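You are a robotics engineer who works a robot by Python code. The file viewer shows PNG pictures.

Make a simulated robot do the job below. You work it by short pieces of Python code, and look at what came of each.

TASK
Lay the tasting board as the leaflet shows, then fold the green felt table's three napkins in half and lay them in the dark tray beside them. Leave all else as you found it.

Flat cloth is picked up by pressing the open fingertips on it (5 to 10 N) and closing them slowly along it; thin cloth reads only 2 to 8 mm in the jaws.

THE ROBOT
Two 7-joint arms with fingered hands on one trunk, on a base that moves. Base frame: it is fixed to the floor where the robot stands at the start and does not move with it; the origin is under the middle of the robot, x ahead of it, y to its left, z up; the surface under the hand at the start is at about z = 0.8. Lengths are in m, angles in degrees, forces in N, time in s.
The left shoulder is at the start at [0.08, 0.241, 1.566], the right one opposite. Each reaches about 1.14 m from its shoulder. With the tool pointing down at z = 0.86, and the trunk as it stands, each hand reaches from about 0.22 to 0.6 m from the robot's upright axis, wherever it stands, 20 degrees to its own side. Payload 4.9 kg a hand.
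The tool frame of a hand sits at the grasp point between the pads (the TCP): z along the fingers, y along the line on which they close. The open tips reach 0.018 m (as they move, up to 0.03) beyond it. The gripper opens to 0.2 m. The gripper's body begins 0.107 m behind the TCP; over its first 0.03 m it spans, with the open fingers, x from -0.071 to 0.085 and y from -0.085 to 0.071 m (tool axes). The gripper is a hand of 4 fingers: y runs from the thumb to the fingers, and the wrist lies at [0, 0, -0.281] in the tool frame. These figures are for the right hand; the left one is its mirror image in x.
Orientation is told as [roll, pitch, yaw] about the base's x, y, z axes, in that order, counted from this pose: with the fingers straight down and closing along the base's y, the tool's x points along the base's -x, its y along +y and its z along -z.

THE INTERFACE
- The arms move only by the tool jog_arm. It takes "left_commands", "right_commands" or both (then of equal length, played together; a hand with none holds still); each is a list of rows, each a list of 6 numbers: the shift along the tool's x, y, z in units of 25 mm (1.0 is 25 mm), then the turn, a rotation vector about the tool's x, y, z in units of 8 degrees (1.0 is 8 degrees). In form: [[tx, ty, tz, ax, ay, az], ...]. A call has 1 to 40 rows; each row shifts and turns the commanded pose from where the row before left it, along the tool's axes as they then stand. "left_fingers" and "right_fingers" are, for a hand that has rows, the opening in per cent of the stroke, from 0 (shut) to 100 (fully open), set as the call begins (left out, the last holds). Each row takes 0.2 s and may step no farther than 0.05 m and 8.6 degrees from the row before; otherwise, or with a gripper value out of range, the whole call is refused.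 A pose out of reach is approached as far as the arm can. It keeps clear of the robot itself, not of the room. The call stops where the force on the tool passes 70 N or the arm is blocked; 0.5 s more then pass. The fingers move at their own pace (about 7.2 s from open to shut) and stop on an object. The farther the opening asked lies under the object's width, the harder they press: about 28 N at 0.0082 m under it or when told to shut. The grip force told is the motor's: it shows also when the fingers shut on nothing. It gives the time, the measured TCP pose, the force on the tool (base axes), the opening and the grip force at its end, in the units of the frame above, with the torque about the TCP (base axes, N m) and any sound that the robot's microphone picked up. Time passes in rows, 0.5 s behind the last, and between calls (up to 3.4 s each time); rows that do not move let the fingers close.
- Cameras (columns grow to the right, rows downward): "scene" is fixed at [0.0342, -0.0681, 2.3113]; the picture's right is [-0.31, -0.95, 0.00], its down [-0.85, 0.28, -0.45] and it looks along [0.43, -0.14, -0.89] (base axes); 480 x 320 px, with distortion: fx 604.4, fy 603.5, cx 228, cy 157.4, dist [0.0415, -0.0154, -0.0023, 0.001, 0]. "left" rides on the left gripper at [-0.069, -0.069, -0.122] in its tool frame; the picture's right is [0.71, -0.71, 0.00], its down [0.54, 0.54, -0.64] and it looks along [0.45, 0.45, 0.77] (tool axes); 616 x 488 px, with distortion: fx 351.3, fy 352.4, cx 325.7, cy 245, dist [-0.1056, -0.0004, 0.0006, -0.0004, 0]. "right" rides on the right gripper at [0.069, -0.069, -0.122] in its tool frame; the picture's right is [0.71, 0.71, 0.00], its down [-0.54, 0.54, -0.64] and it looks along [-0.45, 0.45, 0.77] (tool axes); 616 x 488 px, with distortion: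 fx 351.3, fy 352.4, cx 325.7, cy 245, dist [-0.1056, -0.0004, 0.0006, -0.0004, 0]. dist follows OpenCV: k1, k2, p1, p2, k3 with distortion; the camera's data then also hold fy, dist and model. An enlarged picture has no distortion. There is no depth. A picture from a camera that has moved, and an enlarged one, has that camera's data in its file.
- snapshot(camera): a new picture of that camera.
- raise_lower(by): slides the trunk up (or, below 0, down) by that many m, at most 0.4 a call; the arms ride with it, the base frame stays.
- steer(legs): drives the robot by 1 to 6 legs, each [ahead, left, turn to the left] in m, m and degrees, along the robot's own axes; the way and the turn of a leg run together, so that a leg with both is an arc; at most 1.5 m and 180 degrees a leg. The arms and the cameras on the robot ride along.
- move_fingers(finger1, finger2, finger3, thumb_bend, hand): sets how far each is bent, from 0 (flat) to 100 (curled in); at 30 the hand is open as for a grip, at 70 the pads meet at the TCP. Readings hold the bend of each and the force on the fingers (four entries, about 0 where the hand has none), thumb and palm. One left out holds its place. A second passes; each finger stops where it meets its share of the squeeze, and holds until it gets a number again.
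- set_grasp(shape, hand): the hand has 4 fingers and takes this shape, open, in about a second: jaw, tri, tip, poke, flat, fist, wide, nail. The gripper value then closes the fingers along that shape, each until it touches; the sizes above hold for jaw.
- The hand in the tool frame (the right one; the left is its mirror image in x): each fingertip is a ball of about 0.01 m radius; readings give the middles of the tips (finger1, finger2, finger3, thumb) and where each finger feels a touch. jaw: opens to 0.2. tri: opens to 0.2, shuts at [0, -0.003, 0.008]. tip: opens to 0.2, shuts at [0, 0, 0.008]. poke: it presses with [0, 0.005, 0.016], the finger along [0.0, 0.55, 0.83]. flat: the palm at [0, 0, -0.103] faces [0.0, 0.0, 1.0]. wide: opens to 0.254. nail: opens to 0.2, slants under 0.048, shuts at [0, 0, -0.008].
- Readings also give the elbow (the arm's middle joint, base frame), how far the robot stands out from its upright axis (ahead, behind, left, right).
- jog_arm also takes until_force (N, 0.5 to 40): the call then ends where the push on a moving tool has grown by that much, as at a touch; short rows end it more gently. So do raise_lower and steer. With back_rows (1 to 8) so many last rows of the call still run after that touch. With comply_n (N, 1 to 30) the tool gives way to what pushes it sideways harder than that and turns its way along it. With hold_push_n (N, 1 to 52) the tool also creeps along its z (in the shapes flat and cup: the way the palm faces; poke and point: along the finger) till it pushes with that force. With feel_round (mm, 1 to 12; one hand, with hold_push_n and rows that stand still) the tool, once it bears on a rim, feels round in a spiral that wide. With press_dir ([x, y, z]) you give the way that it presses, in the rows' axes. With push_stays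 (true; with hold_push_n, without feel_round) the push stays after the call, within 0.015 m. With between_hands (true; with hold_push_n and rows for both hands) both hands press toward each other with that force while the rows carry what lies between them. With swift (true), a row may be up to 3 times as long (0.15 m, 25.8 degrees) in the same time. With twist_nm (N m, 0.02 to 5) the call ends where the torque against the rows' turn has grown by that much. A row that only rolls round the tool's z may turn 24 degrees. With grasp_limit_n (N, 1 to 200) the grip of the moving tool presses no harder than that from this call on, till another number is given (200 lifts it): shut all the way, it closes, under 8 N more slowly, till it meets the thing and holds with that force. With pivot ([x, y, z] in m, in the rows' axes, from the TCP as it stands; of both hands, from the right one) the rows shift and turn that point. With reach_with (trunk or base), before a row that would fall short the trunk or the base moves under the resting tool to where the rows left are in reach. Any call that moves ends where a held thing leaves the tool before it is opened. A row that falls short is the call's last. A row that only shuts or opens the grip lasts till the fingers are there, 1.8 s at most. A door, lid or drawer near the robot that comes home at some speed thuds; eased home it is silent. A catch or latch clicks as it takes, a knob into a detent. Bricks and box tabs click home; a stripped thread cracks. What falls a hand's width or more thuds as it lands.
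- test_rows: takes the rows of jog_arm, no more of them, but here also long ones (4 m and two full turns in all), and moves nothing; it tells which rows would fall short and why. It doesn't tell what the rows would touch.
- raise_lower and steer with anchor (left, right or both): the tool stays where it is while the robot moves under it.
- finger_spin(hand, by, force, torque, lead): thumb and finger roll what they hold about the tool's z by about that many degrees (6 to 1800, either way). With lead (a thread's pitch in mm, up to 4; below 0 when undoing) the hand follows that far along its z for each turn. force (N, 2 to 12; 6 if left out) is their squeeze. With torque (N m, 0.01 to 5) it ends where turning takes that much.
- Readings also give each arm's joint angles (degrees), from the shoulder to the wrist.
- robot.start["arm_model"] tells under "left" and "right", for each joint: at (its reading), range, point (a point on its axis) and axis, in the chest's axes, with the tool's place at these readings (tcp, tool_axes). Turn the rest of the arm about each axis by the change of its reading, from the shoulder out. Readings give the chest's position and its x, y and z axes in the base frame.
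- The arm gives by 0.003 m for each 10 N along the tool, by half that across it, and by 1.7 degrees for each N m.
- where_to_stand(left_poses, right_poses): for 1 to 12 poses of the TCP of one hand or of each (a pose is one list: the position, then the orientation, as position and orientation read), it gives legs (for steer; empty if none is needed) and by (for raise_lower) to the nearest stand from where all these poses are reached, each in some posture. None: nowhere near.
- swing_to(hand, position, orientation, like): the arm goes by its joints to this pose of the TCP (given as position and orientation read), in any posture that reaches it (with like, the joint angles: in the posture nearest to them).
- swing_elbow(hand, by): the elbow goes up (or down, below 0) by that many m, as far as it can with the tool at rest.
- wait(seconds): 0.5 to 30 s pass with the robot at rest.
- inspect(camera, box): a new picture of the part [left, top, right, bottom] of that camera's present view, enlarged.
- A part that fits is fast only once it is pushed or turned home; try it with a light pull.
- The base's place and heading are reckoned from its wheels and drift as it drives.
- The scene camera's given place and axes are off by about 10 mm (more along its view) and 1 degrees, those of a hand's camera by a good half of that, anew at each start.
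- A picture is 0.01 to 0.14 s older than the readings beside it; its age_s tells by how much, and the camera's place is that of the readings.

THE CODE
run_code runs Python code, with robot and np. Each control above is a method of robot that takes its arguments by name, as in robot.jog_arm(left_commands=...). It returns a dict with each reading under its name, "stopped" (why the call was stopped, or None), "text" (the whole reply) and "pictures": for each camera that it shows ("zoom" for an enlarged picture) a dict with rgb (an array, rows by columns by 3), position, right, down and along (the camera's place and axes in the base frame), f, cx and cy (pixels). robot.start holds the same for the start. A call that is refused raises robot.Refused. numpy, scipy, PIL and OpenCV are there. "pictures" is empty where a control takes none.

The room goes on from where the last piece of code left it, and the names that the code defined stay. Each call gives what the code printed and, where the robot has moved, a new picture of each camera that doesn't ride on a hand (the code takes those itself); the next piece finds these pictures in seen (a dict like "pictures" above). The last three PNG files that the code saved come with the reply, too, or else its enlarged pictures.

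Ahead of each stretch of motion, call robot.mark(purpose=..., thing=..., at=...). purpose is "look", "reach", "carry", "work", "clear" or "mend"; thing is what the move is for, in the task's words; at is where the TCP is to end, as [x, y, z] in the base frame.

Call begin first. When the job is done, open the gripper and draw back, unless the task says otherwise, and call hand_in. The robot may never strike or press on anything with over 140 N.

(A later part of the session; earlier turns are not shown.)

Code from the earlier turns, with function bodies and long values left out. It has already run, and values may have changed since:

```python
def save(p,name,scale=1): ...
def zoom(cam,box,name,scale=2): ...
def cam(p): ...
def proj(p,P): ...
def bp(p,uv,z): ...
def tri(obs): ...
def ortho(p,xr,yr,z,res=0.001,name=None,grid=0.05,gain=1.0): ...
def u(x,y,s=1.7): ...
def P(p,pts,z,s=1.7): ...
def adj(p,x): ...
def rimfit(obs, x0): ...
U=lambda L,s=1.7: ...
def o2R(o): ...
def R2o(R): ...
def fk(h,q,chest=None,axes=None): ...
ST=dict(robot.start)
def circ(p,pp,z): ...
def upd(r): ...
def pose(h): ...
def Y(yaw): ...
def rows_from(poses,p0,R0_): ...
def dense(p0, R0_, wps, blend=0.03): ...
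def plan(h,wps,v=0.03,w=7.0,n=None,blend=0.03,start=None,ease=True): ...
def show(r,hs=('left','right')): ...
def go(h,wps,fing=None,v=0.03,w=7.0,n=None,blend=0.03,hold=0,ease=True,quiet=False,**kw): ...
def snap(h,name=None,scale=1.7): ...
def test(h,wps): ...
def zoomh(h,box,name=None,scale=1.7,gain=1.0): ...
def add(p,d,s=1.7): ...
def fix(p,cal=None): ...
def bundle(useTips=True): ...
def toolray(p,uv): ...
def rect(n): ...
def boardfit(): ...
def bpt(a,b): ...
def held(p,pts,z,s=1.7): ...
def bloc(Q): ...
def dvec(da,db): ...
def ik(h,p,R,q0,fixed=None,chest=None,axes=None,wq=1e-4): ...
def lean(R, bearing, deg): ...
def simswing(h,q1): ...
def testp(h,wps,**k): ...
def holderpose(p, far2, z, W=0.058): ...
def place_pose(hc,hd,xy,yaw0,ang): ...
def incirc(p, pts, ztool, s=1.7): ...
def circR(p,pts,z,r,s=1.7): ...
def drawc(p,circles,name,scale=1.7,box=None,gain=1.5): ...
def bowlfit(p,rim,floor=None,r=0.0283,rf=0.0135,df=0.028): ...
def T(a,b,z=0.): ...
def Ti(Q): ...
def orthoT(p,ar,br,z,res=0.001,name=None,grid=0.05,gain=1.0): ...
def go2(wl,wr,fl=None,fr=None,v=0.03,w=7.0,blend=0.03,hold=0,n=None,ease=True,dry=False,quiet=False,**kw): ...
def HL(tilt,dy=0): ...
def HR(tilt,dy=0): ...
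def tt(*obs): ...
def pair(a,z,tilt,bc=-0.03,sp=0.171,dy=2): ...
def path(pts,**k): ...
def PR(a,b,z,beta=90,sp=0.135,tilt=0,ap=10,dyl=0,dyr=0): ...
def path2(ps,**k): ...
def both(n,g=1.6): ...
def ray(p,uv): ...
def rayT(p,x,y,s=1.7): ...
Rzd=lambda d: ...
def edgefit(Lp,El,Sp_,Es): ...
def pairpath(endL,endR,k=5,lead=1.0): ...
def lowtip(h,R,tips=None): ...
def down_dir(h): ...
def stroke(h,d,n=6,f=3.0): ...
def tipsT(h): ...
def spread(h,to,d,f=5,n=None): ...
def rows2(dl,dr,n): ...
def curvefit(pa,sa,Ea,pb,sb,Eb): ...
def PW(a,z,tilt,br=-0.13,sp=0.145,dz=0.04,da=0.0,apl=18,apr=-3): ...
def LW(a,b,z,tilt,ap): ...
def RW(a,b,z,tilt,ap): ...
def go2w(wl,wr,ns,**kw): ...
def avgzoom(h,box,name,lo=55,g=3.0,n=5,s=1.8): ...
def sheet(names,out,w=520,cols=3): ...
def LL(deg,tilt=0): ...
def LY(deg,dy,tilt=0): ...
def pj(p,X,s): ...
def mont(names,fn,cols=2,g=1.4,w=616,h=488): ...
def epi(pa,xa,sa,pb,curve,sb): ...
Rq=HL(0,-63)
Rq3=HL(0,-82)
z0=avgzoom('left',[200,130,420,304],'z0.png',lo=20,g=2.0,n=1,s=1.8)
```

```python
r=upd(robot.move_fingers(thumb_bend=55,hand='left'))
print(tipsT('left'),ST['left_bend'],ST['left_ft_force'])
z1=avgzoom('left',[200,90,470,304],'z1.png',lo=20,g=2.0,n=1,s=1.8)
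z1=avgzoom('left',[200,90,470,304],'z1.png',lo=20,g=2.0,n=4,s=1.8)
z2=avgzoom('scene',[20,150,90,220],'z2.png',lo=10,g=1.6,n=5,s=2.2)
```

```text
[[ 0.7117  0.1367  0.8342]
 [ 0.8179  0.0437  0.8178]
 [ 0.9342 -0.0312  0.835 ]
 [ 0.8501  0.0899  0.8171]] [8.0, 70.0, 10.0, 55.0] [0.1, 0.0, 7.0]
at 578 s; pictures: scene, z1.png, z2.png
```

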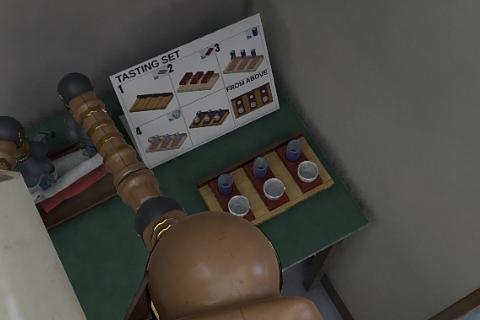

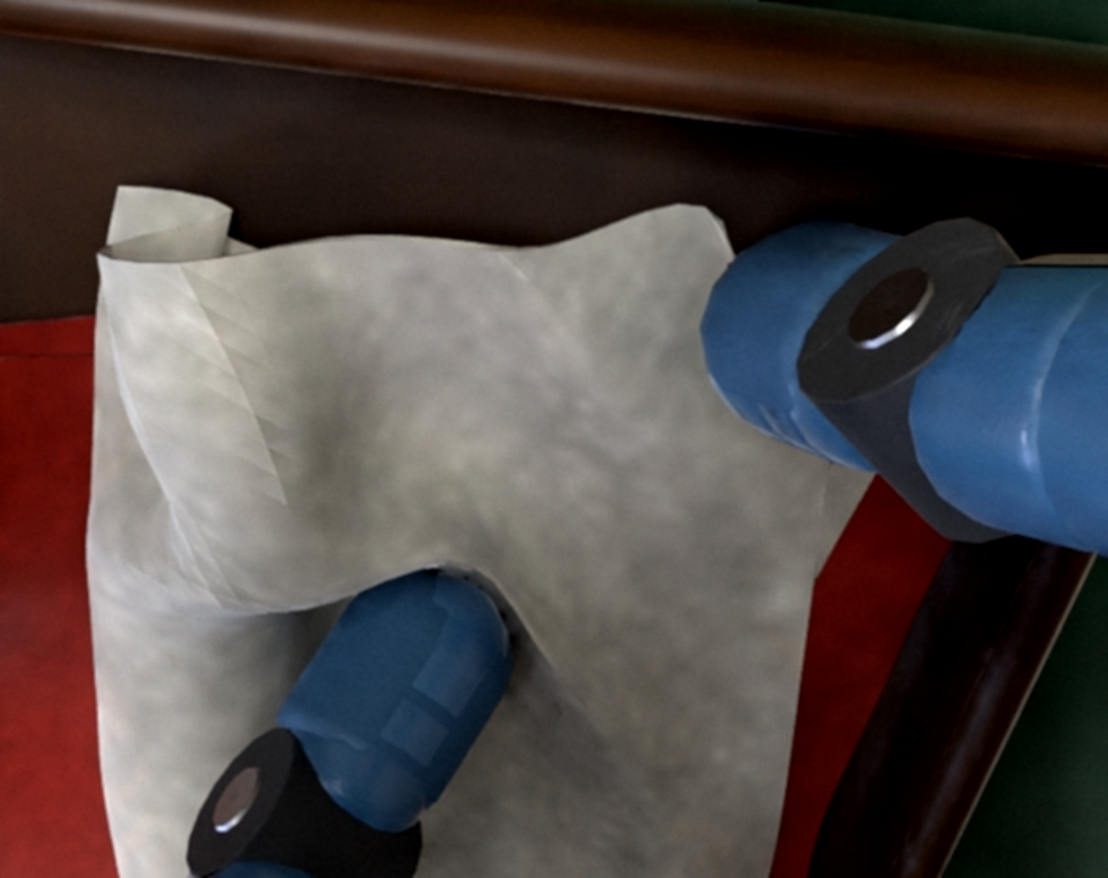

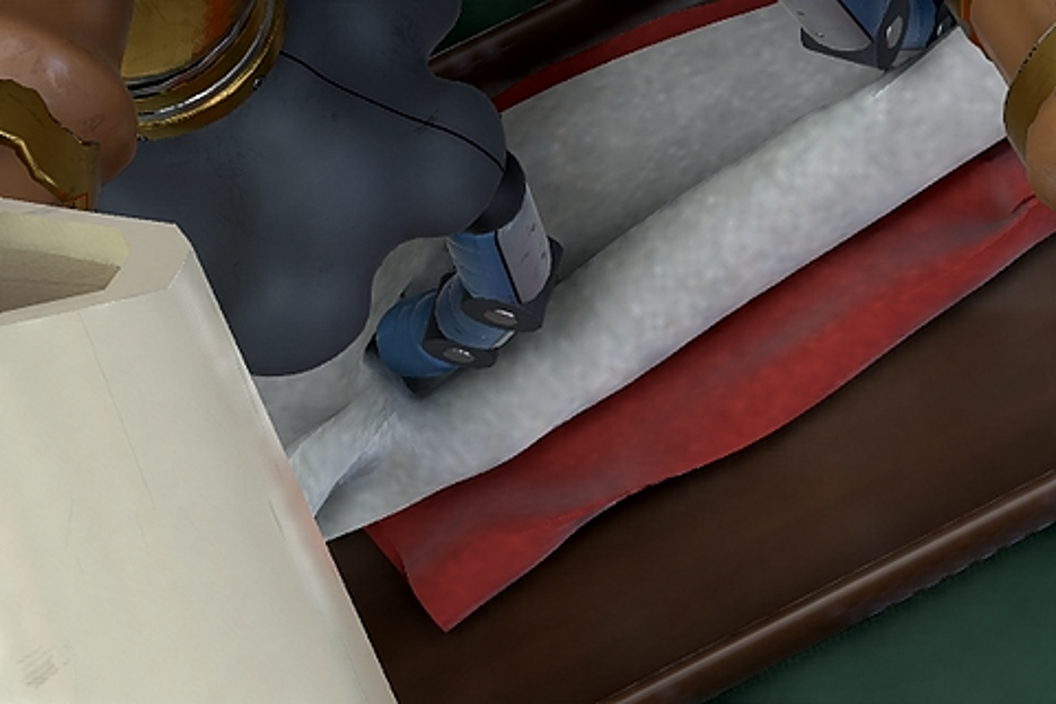

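```python
robot.mark(purpose='clear',thing='white napkin',at=[float(x) for x in T(0.81,0.085,0.895)])
go('left',[(T(0.822,0.053,0.85),Rq3),(T(0.81,0.085,0.895),Rq3)],v=0.015,blend=0.015,quiet=True)
pl=snap('left','l.png')
z1=avgzoom('left',[220,150,460,340],'z1.png',lo=20,g=2.0,n=4,s=1.8)
z2=avgzoom('scene',[20,140,100,220],'z2.png',lo=10,g=1.6,n=5,s=2.2)
```

```text
at 579 s; pictures: scene, l.png, z1.png, z2.png
```

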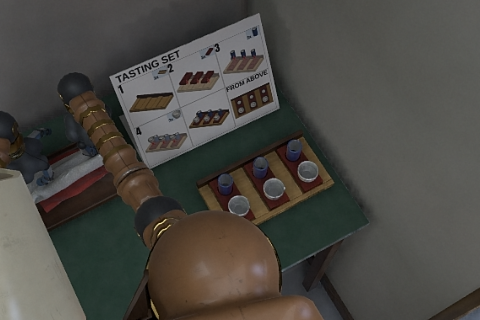

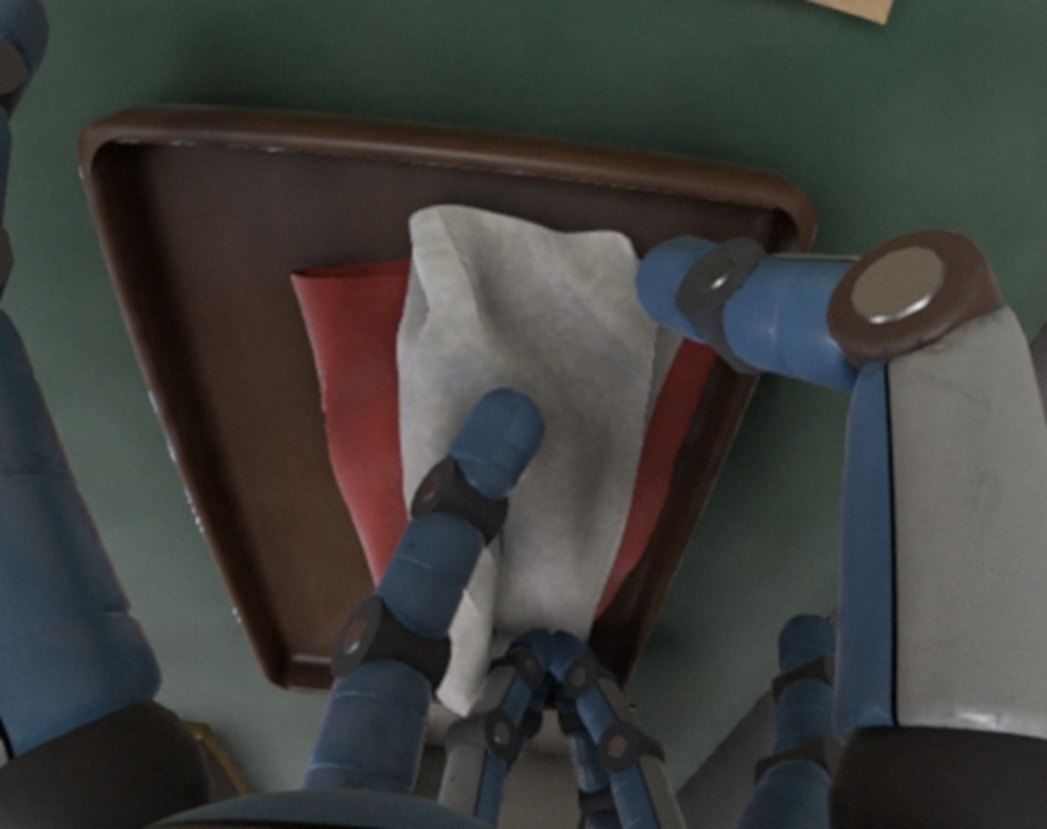

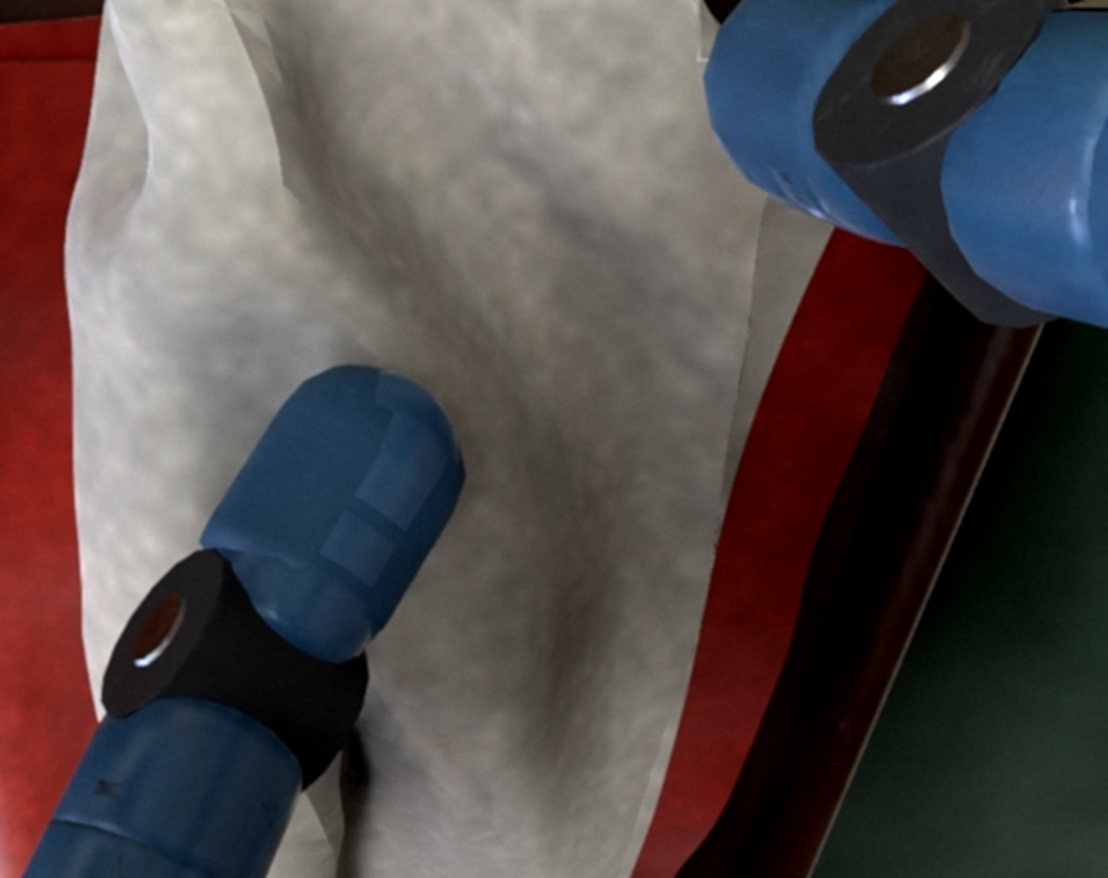

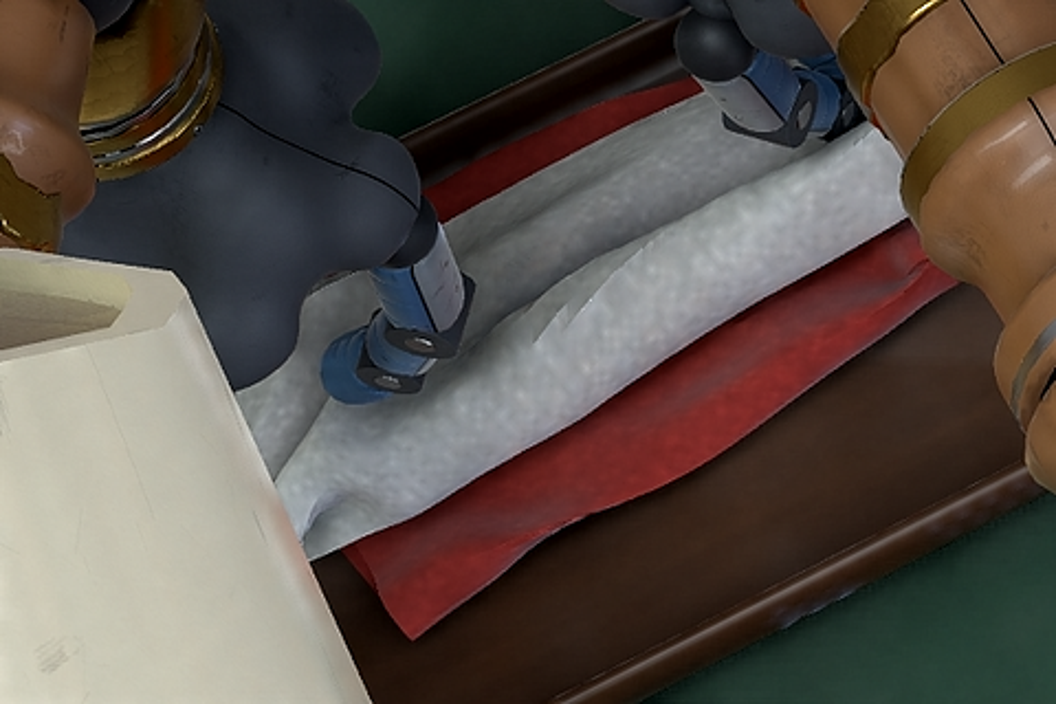

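```python
pr=snap('right','r.png')
z3=avgzoom('left',[330,110,450,205],'z3.png',lo=20,g=2.0,n=4,s=1.8)
o=orthoT(pl,(0.68,0.92),(-0.19,0.14),0.815,res=0.0004,name='o.png',grid=0.02,gain=1.5)
```

```text
at 579 s; pictures: r.png, z3.png, o.png
```

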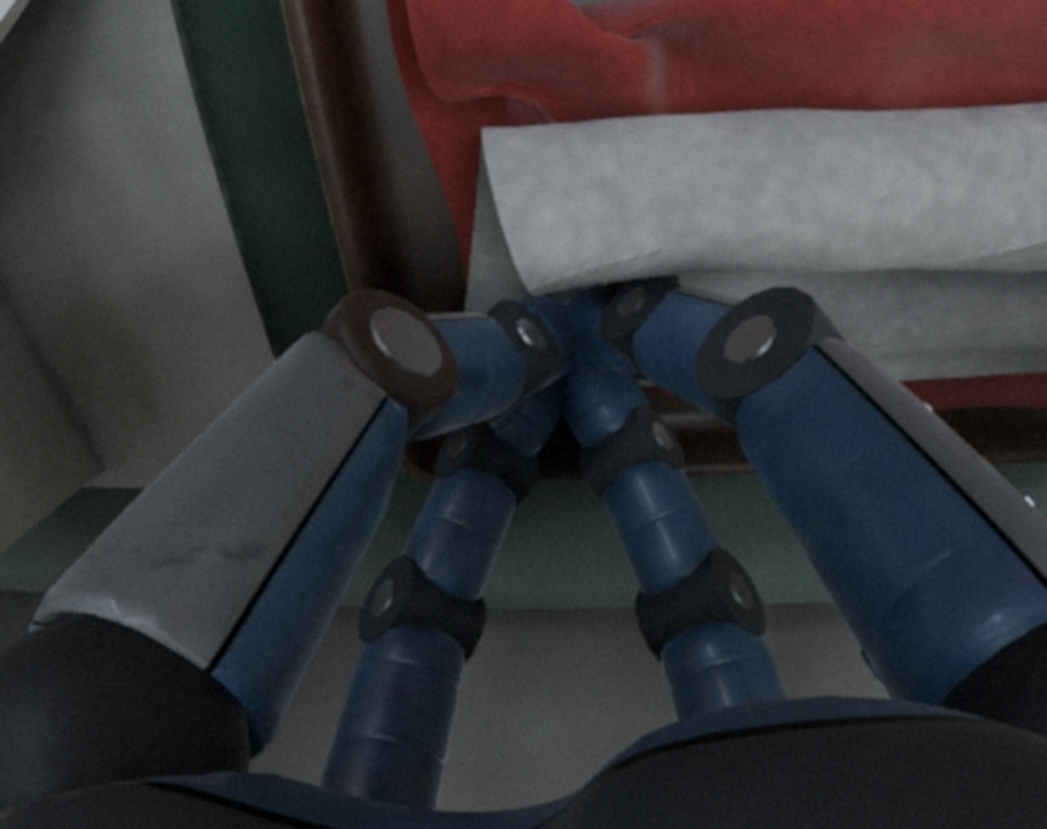

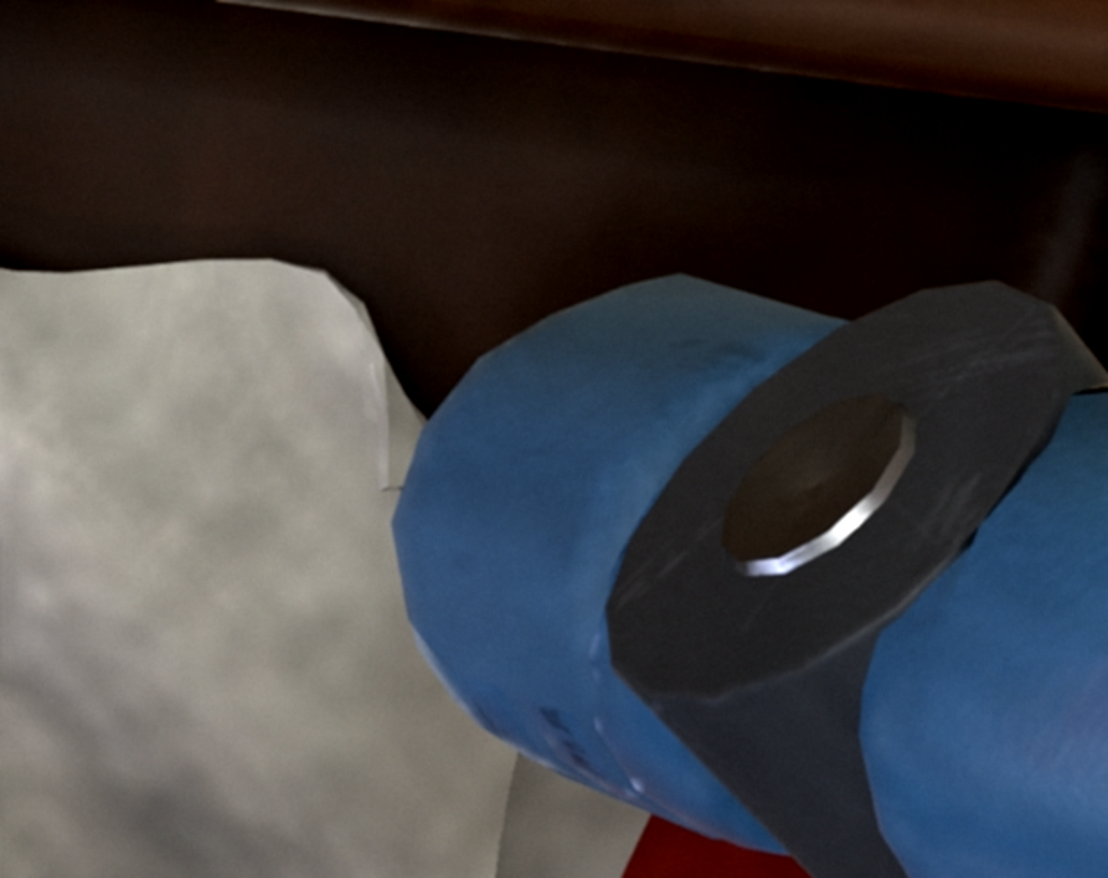

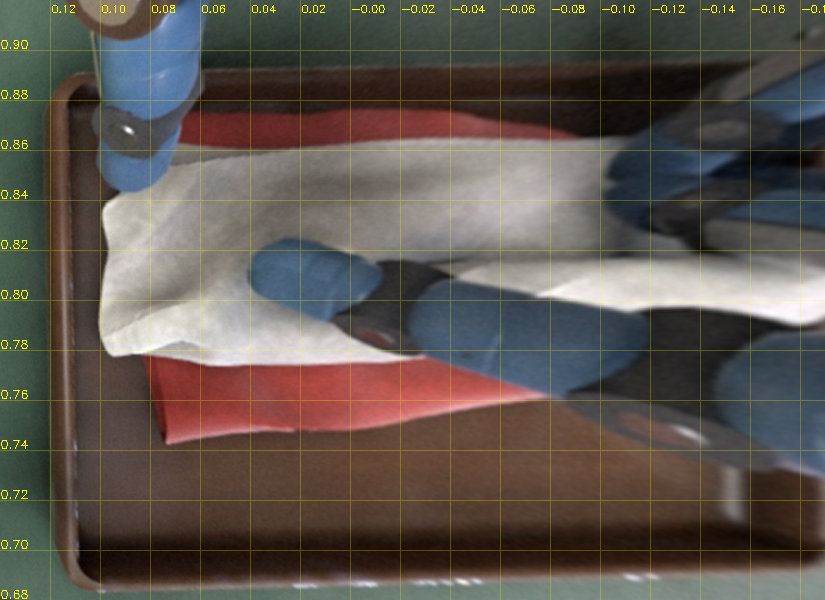

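```python
z3=avgzoom('left',[150,110,300,229],'z3.png',lo=15,g=2.4,n=4,s=1.8)
print(Ti(P(fix(z0),[(685,147),(380,170),(0,215),(0,262)],0.808,1.8)))
print(Ti(P(fix(z1),[(0,25),(100,15),(0,62),(95,62)],0.808,1.8)))
print(Ti(P(fix(pl),[(292,276),(325,410),(340,490),(378,583)],0.808,1.7)))
print(tipsT('right'),ST['right_ft_force'])
```

```text
[[0.8255 0.0909 0.808 ]
 [0.8002 0.0852 0.808 ]
 [0.7682 0.0765 0.808 ]
 [0.7678 0.0719 0.808 ]]
[[0.7661 0.0767 0.808 ]
 [0.7771 0.0795 0.808 ]
 [0.7659 0.0722 0.808 ]
 [0.7765 0.0737 0.808 ]]
[[ 0.7402  0.0696  0.808 ]
 [ 0.7461  0.0173  0.808 ]
 [ 0.7482 -0.024   0.808 ]
 [ 0.7607 -0.0858  0.808 ]]
[[ 0.8443 -0.1203  0.8194]
 [ 0.8561 -0.1239  0.8194]
 [ 0.8584 -0.1365  0.82  ]
 [ 0.845  -0.134   0.8221]] [-1.0, 1.1, -0.9]
at 579 s; pictures: z3.png
```

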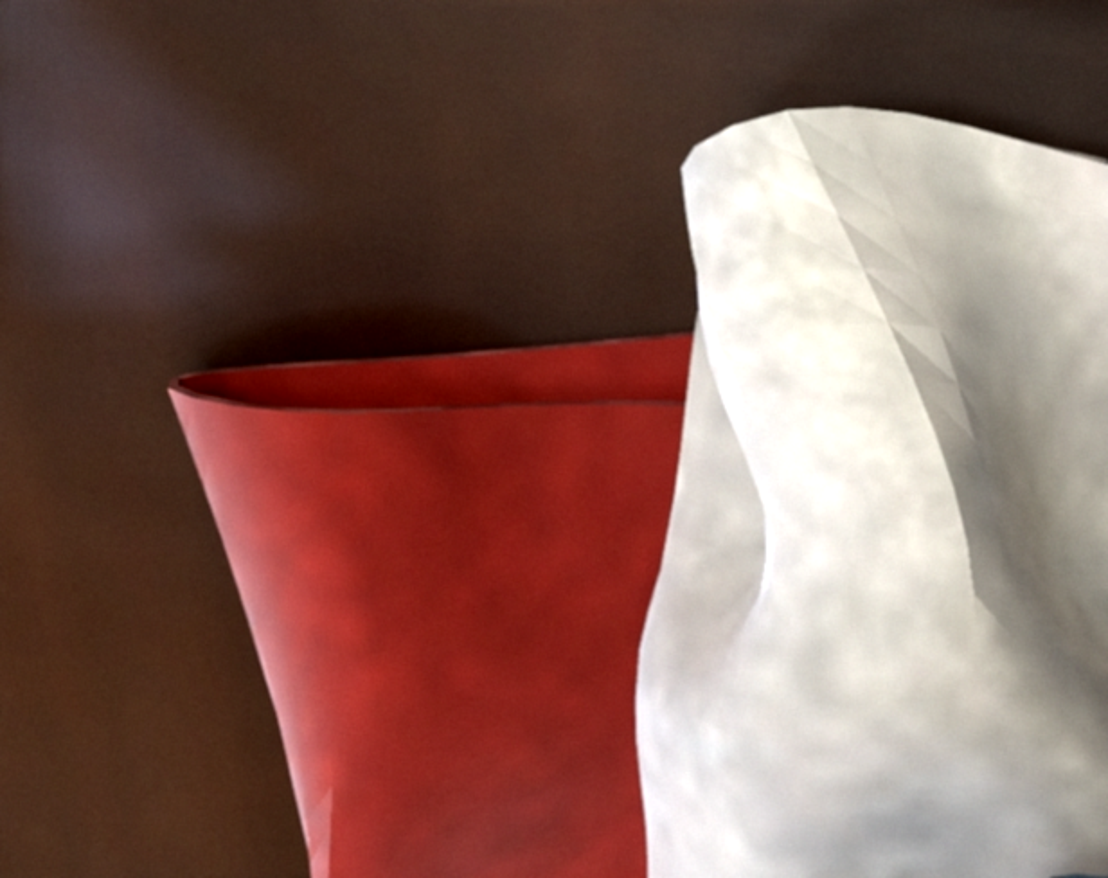

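```python
Rr=HL(0,-108)
robot.mark(purpose='mend',thing='red napkin',at=[float(x) for x in T(0.7925,0.079,0.826)])
r=upd(robot.move_fingers(finger2=60.5,thumb_bend=60.5,hand='left'))
go('left',[(T(0.7925,0.079,0.862),Rr),(T(0.7925,0.079,0.834),Rr)],v=0.012,blend=0.012,quiet=True)
print(tipsT('left'))
z0=avgzoom('left',[170,110,450,332],'z0.png',lo=15,g=2.2,n=1,s=1.8)
z2=avgzoom('scene',[20,150,90,220],'z2.png',lo=10,g=1.6,n=5,s=2.2)
```

```text
[[ 0.7295  0.2031  0.8447]
 [ 0.7615  0.0633  0.8265]
 [ 0.8571 -0.0447  0.8441]
 [ 0.8239  0.0953  0.8262]]
at 583 s; pictures: scene, z0.png, z2.png
```

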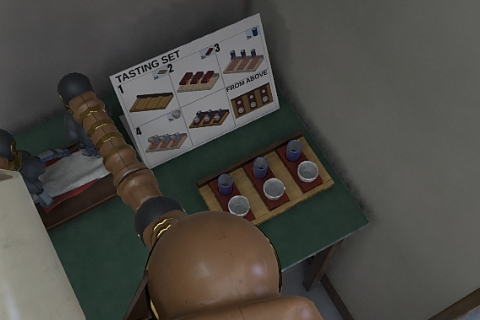

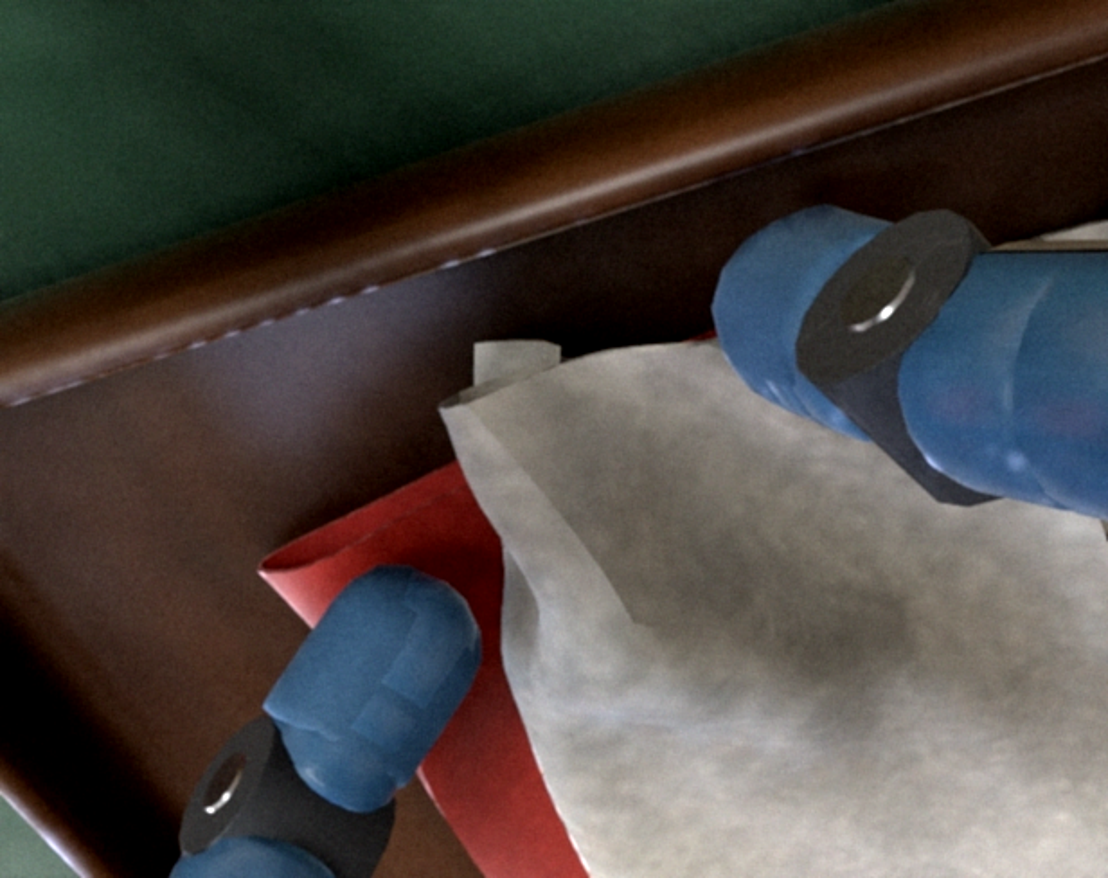

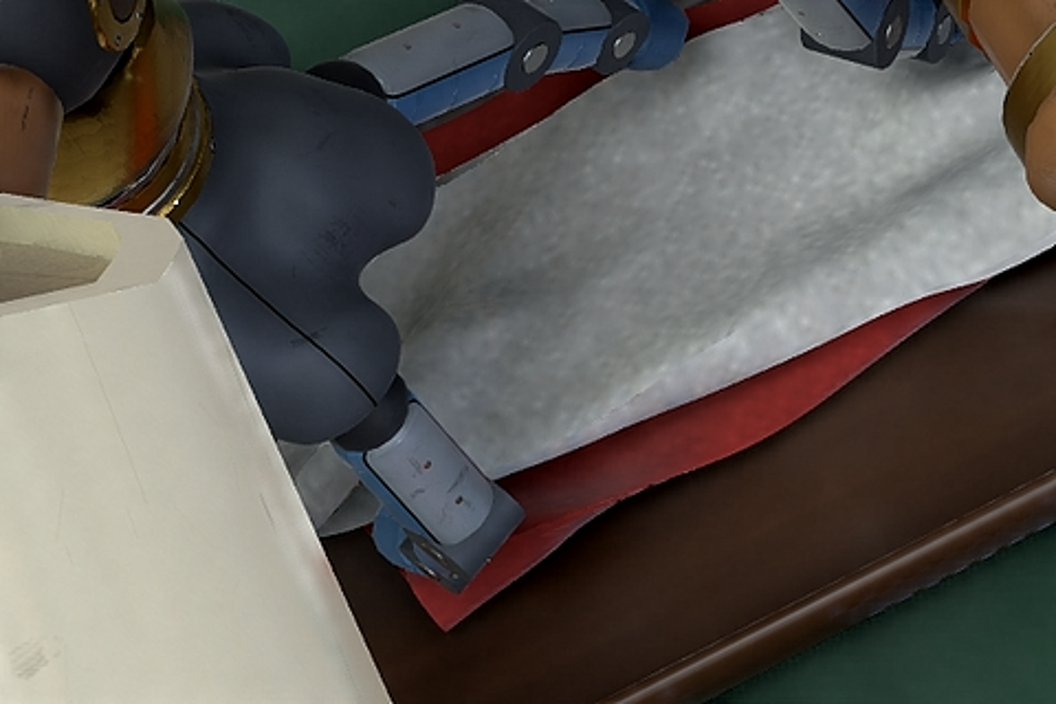

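```python
print(Ti(P(fix(z0),[(692,341),(714,331),(455,463)],0.8075,1.8)))
z3=avgzoom('left',[310,160,400,231],'z3.png',lo=15,g=2.4,n=4,s=1.8)
```

```text
[[0.8092 0.0867 0.8075]
 [0.8123 0.0872 0.8075]
 [0.7735 0.0781 0.8075]]
at 583 s; pictures: z3.png
```

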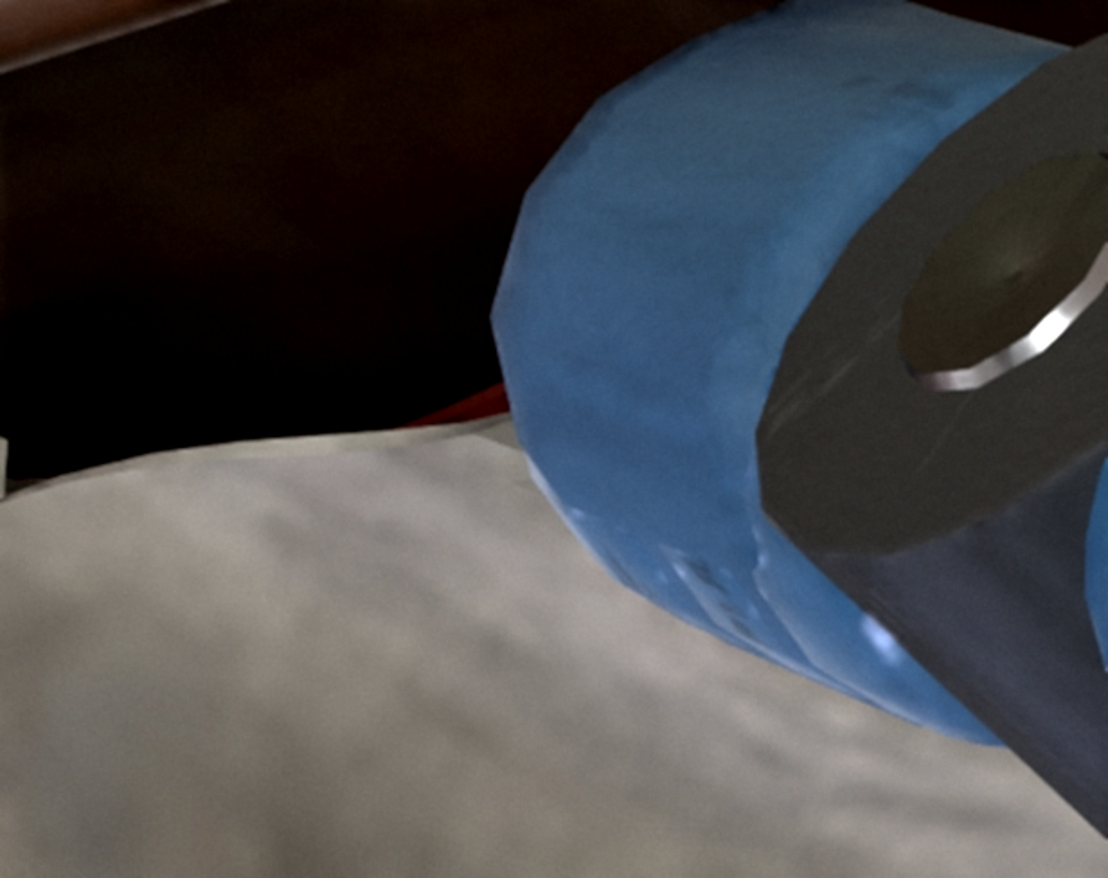

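```python
go('left',[(T(0.790,0.0745,0.829),Rr)],n=2,quiet=True)
go('left',[(T(0.790,0.0745,0.8205),Rr)],v=0.002,ease=False,until_force=9,quiet=True)
print(ST['stopped'],tipsT('left'),ST['left_ft_force'],ST['left_ft_torque'])
z0=avgzoom('left',[130,130,470,400],'z0.png',lo=15,g=2.2,n=1,s=1.8)
r=upd(robot.move_fingers(finger2=54,hand='left'))
print(tipsT('left'),ST['left_bend'],ST['left_ft_force'],ST['left_ft_torque'])
z1=avgzoom('left',[130,130,470,400],'z1.png',lo=15,g=2.2,n=1,s=1.8)
z1=avgzoom('left',[130,130,470,400],'z1.png',lo=15,g=2.2,n=3,s=1.8)
z2=avgzoom('scene',[20,150,90,220],'z2.png',lo=10,g=1.6,n=5,s=2.2)
```

```text
None [[ 0.7275  0.198   0.8344]
 [ 0.7612  0.0582  0.8166]
 [ 0.8552 -0.0497  0.8334]
 [ 0.821   0.0899  0.816 ]] [-0.2, 0.9, 7.2] [-0.22, 0.43, 0.15]
[[ 0.7285  0.1985  0.8339]
 [ 0.754   0.0551  0.8164]
 [ 0.8562 -0.0493  0.8329]
 [ 0.8215  0.0895  0.8166]] [8.0, 57.0, 10.0, 60.0] [2.0, 2.1, 6.5] [-0.25, 0.42, 0.15]
at 586 s; pictures: scene, z0.png, z1.png, z2.png
```

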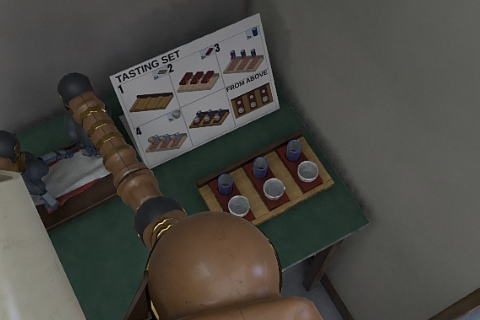

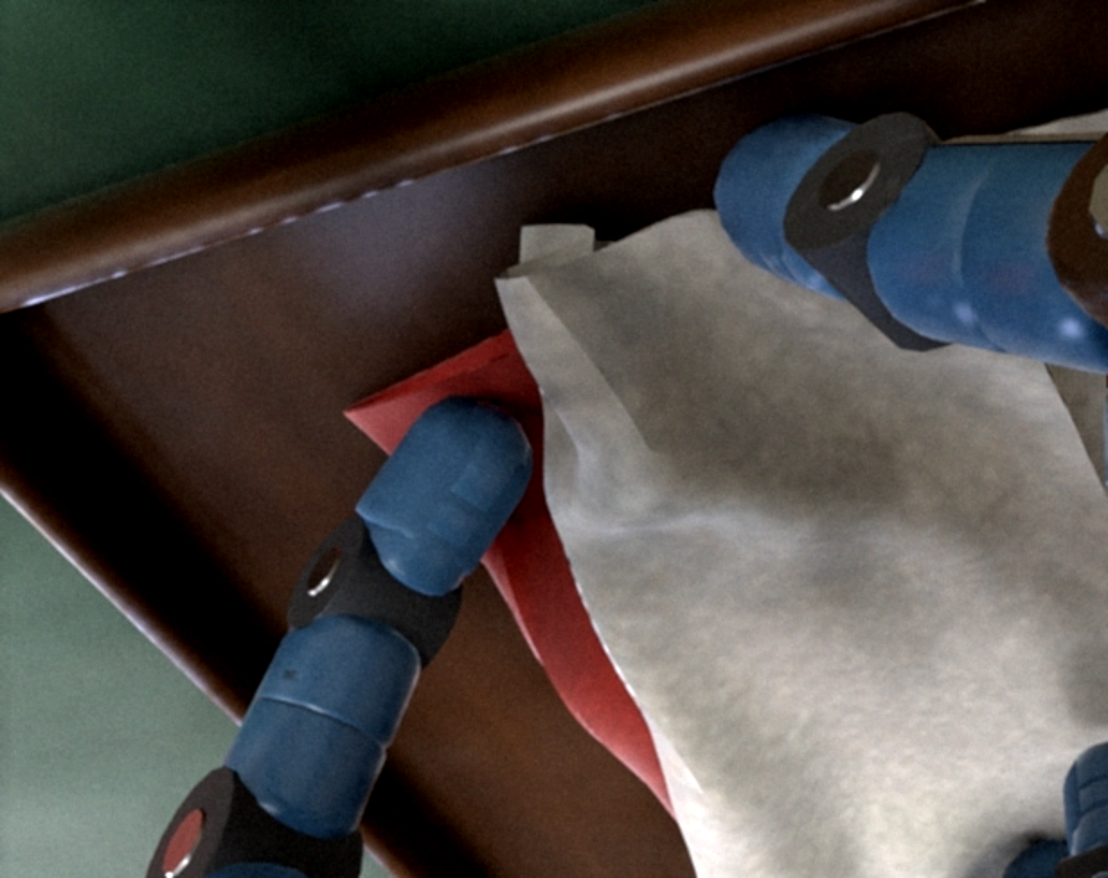

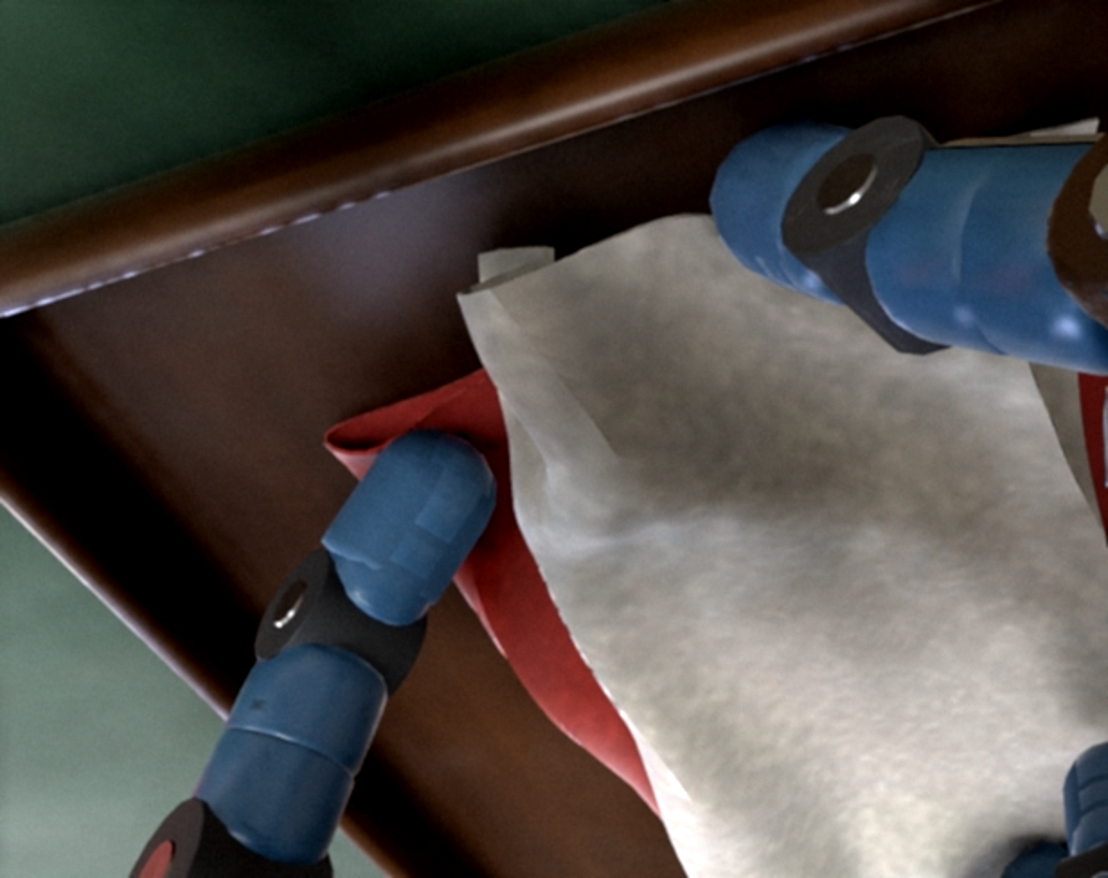

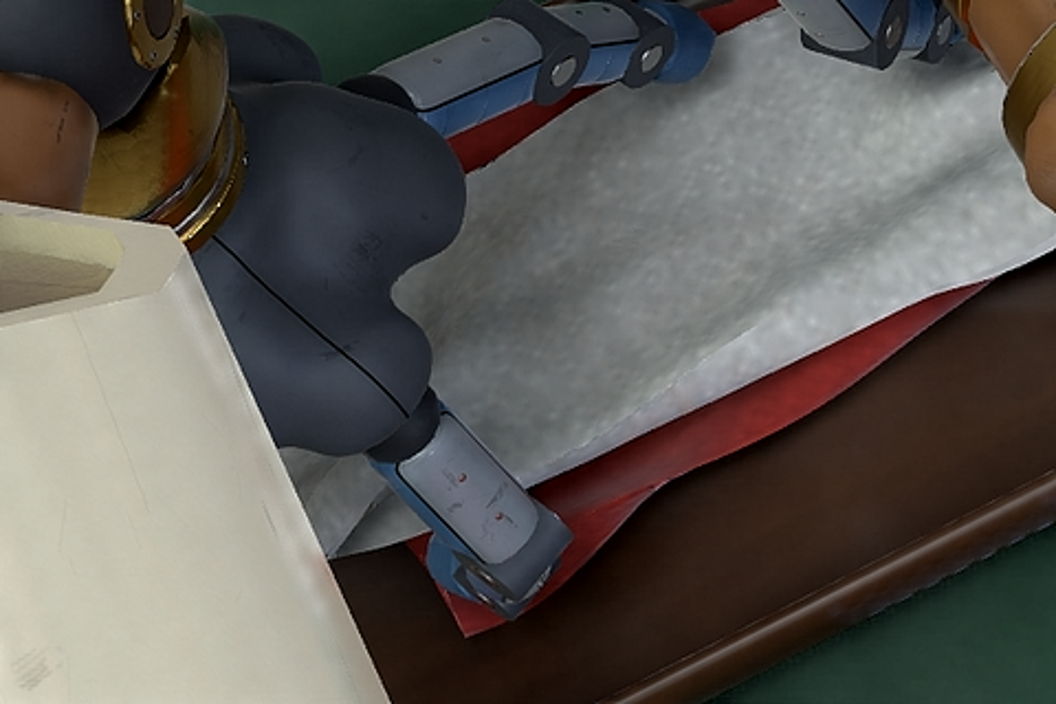

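```python
r=upd(robot.move_fingers(finger2=46,hand='left'))
print(tipsT('left'),ST['left_bend'],ST['left_ft_force'],ST['left_ft_torque'])
z1=avgzoom('left',[90,130,470,431],'z1.png',lo=15,g=2.2,n=1,s=1.8)
z1=avgzoom('left',[90,130,470,431],'z1.png',lo=15,g=2.2,n=3,s=1.8)
z2=avgzoom('scene',[20,150,90,220],'z2.png',lo=10,g=1.6,n=5,s=2.2)
```

```text
[[ 0.7279  0.1981  0.8348]
 [ 0.7327  0.0432  0.8161]
 [ 0.856  -0.0494  0.8338]
 [ 0.8223  0.0902  0.8155]] [8.0, 47.0, 10.0, 61.0] [0.6, 1.8, 8.0] [-0.32, 0.52, 0.17]
at 587 s; pictures: scene, z1.png, z2.png
```

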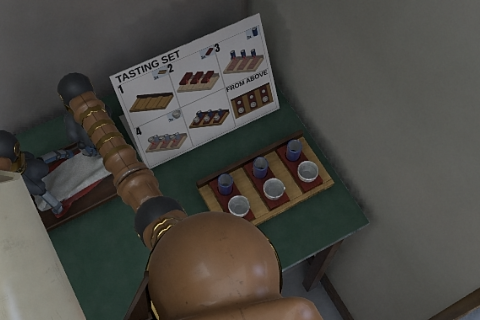

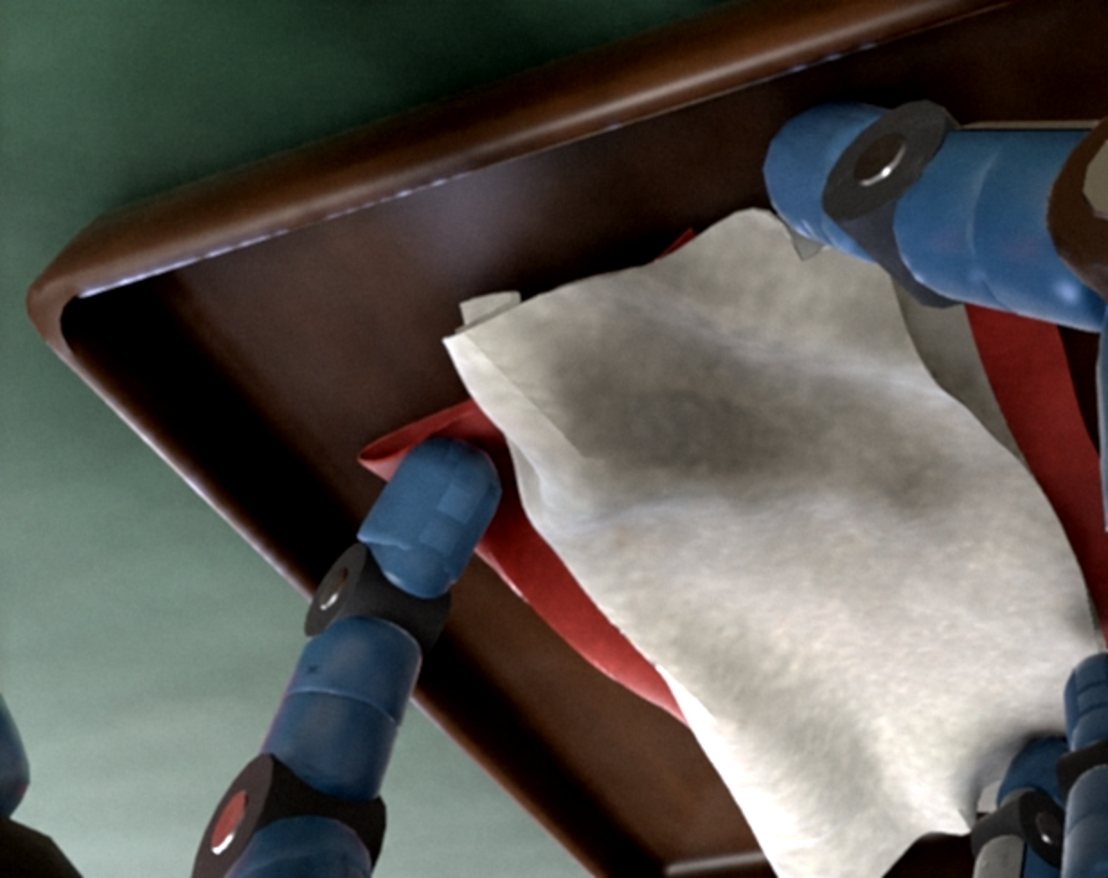

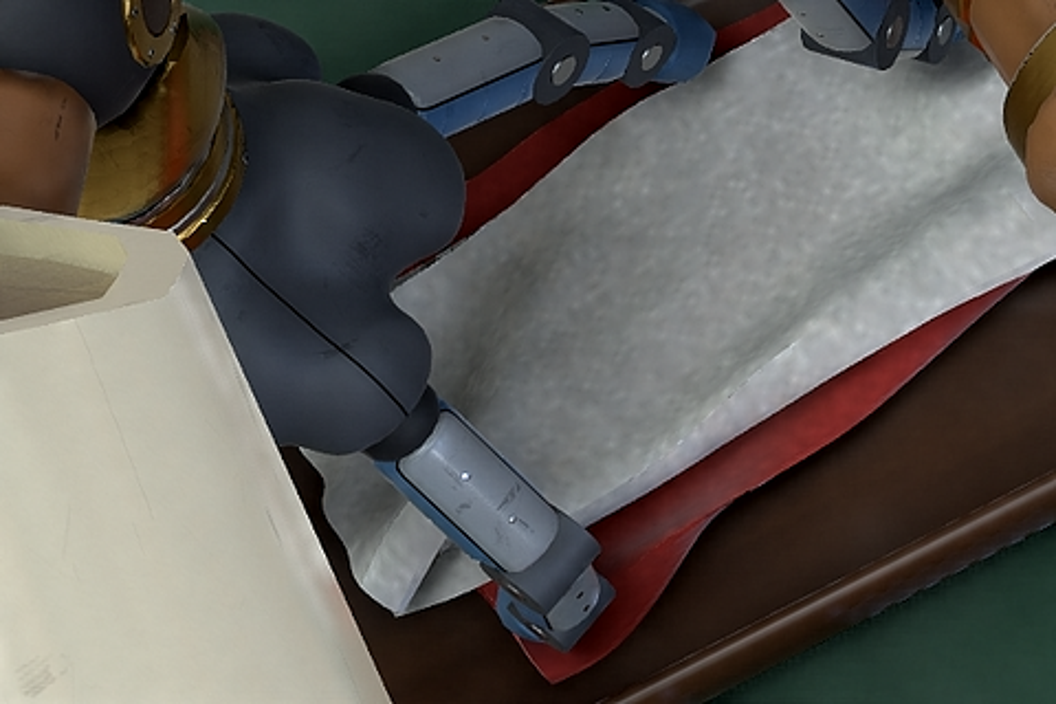

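```python
z3=avgzoom('left',[290,160,450,287],'z3.png',lo=15,g=2.4,n=4,s=1.8)
print('red lower corner',Ti(P(fix(z1),[(691,229)],0.8075,1.8)),'fold',Ti(P(fix(z1),[(360,458)],0.81,1.8)))
print('white tip',Ti(P(fix(z1),[(802,259)],0.811,1.8)))
print('far edges',Ti(P(fix(z1),[(893,280),(935,385),(965,305),(1000,420),(1060,330),(1090,440)],0.81,1.8)))
pl=snap('left','l.png')
```

```text
red lower corner [[0.7974 0.084  0.8075]] fold [[0.7155 0.0527 0.81  ]]
white tip [[0.8145 0.0745 0.811 ]]
far edges [[0.8288 0.0645 0.81  ]
 [0.8322 0.0369 0.81  ]
 [0.8403 0.055  0.81  ]
 [0.8433 0.0233 0.81  ]
 [0.8564 0.0437 0.81  ]
 [0.8603 0.0118 0.81  ]]
at 587 s; pictures: z3.png, l.png
```

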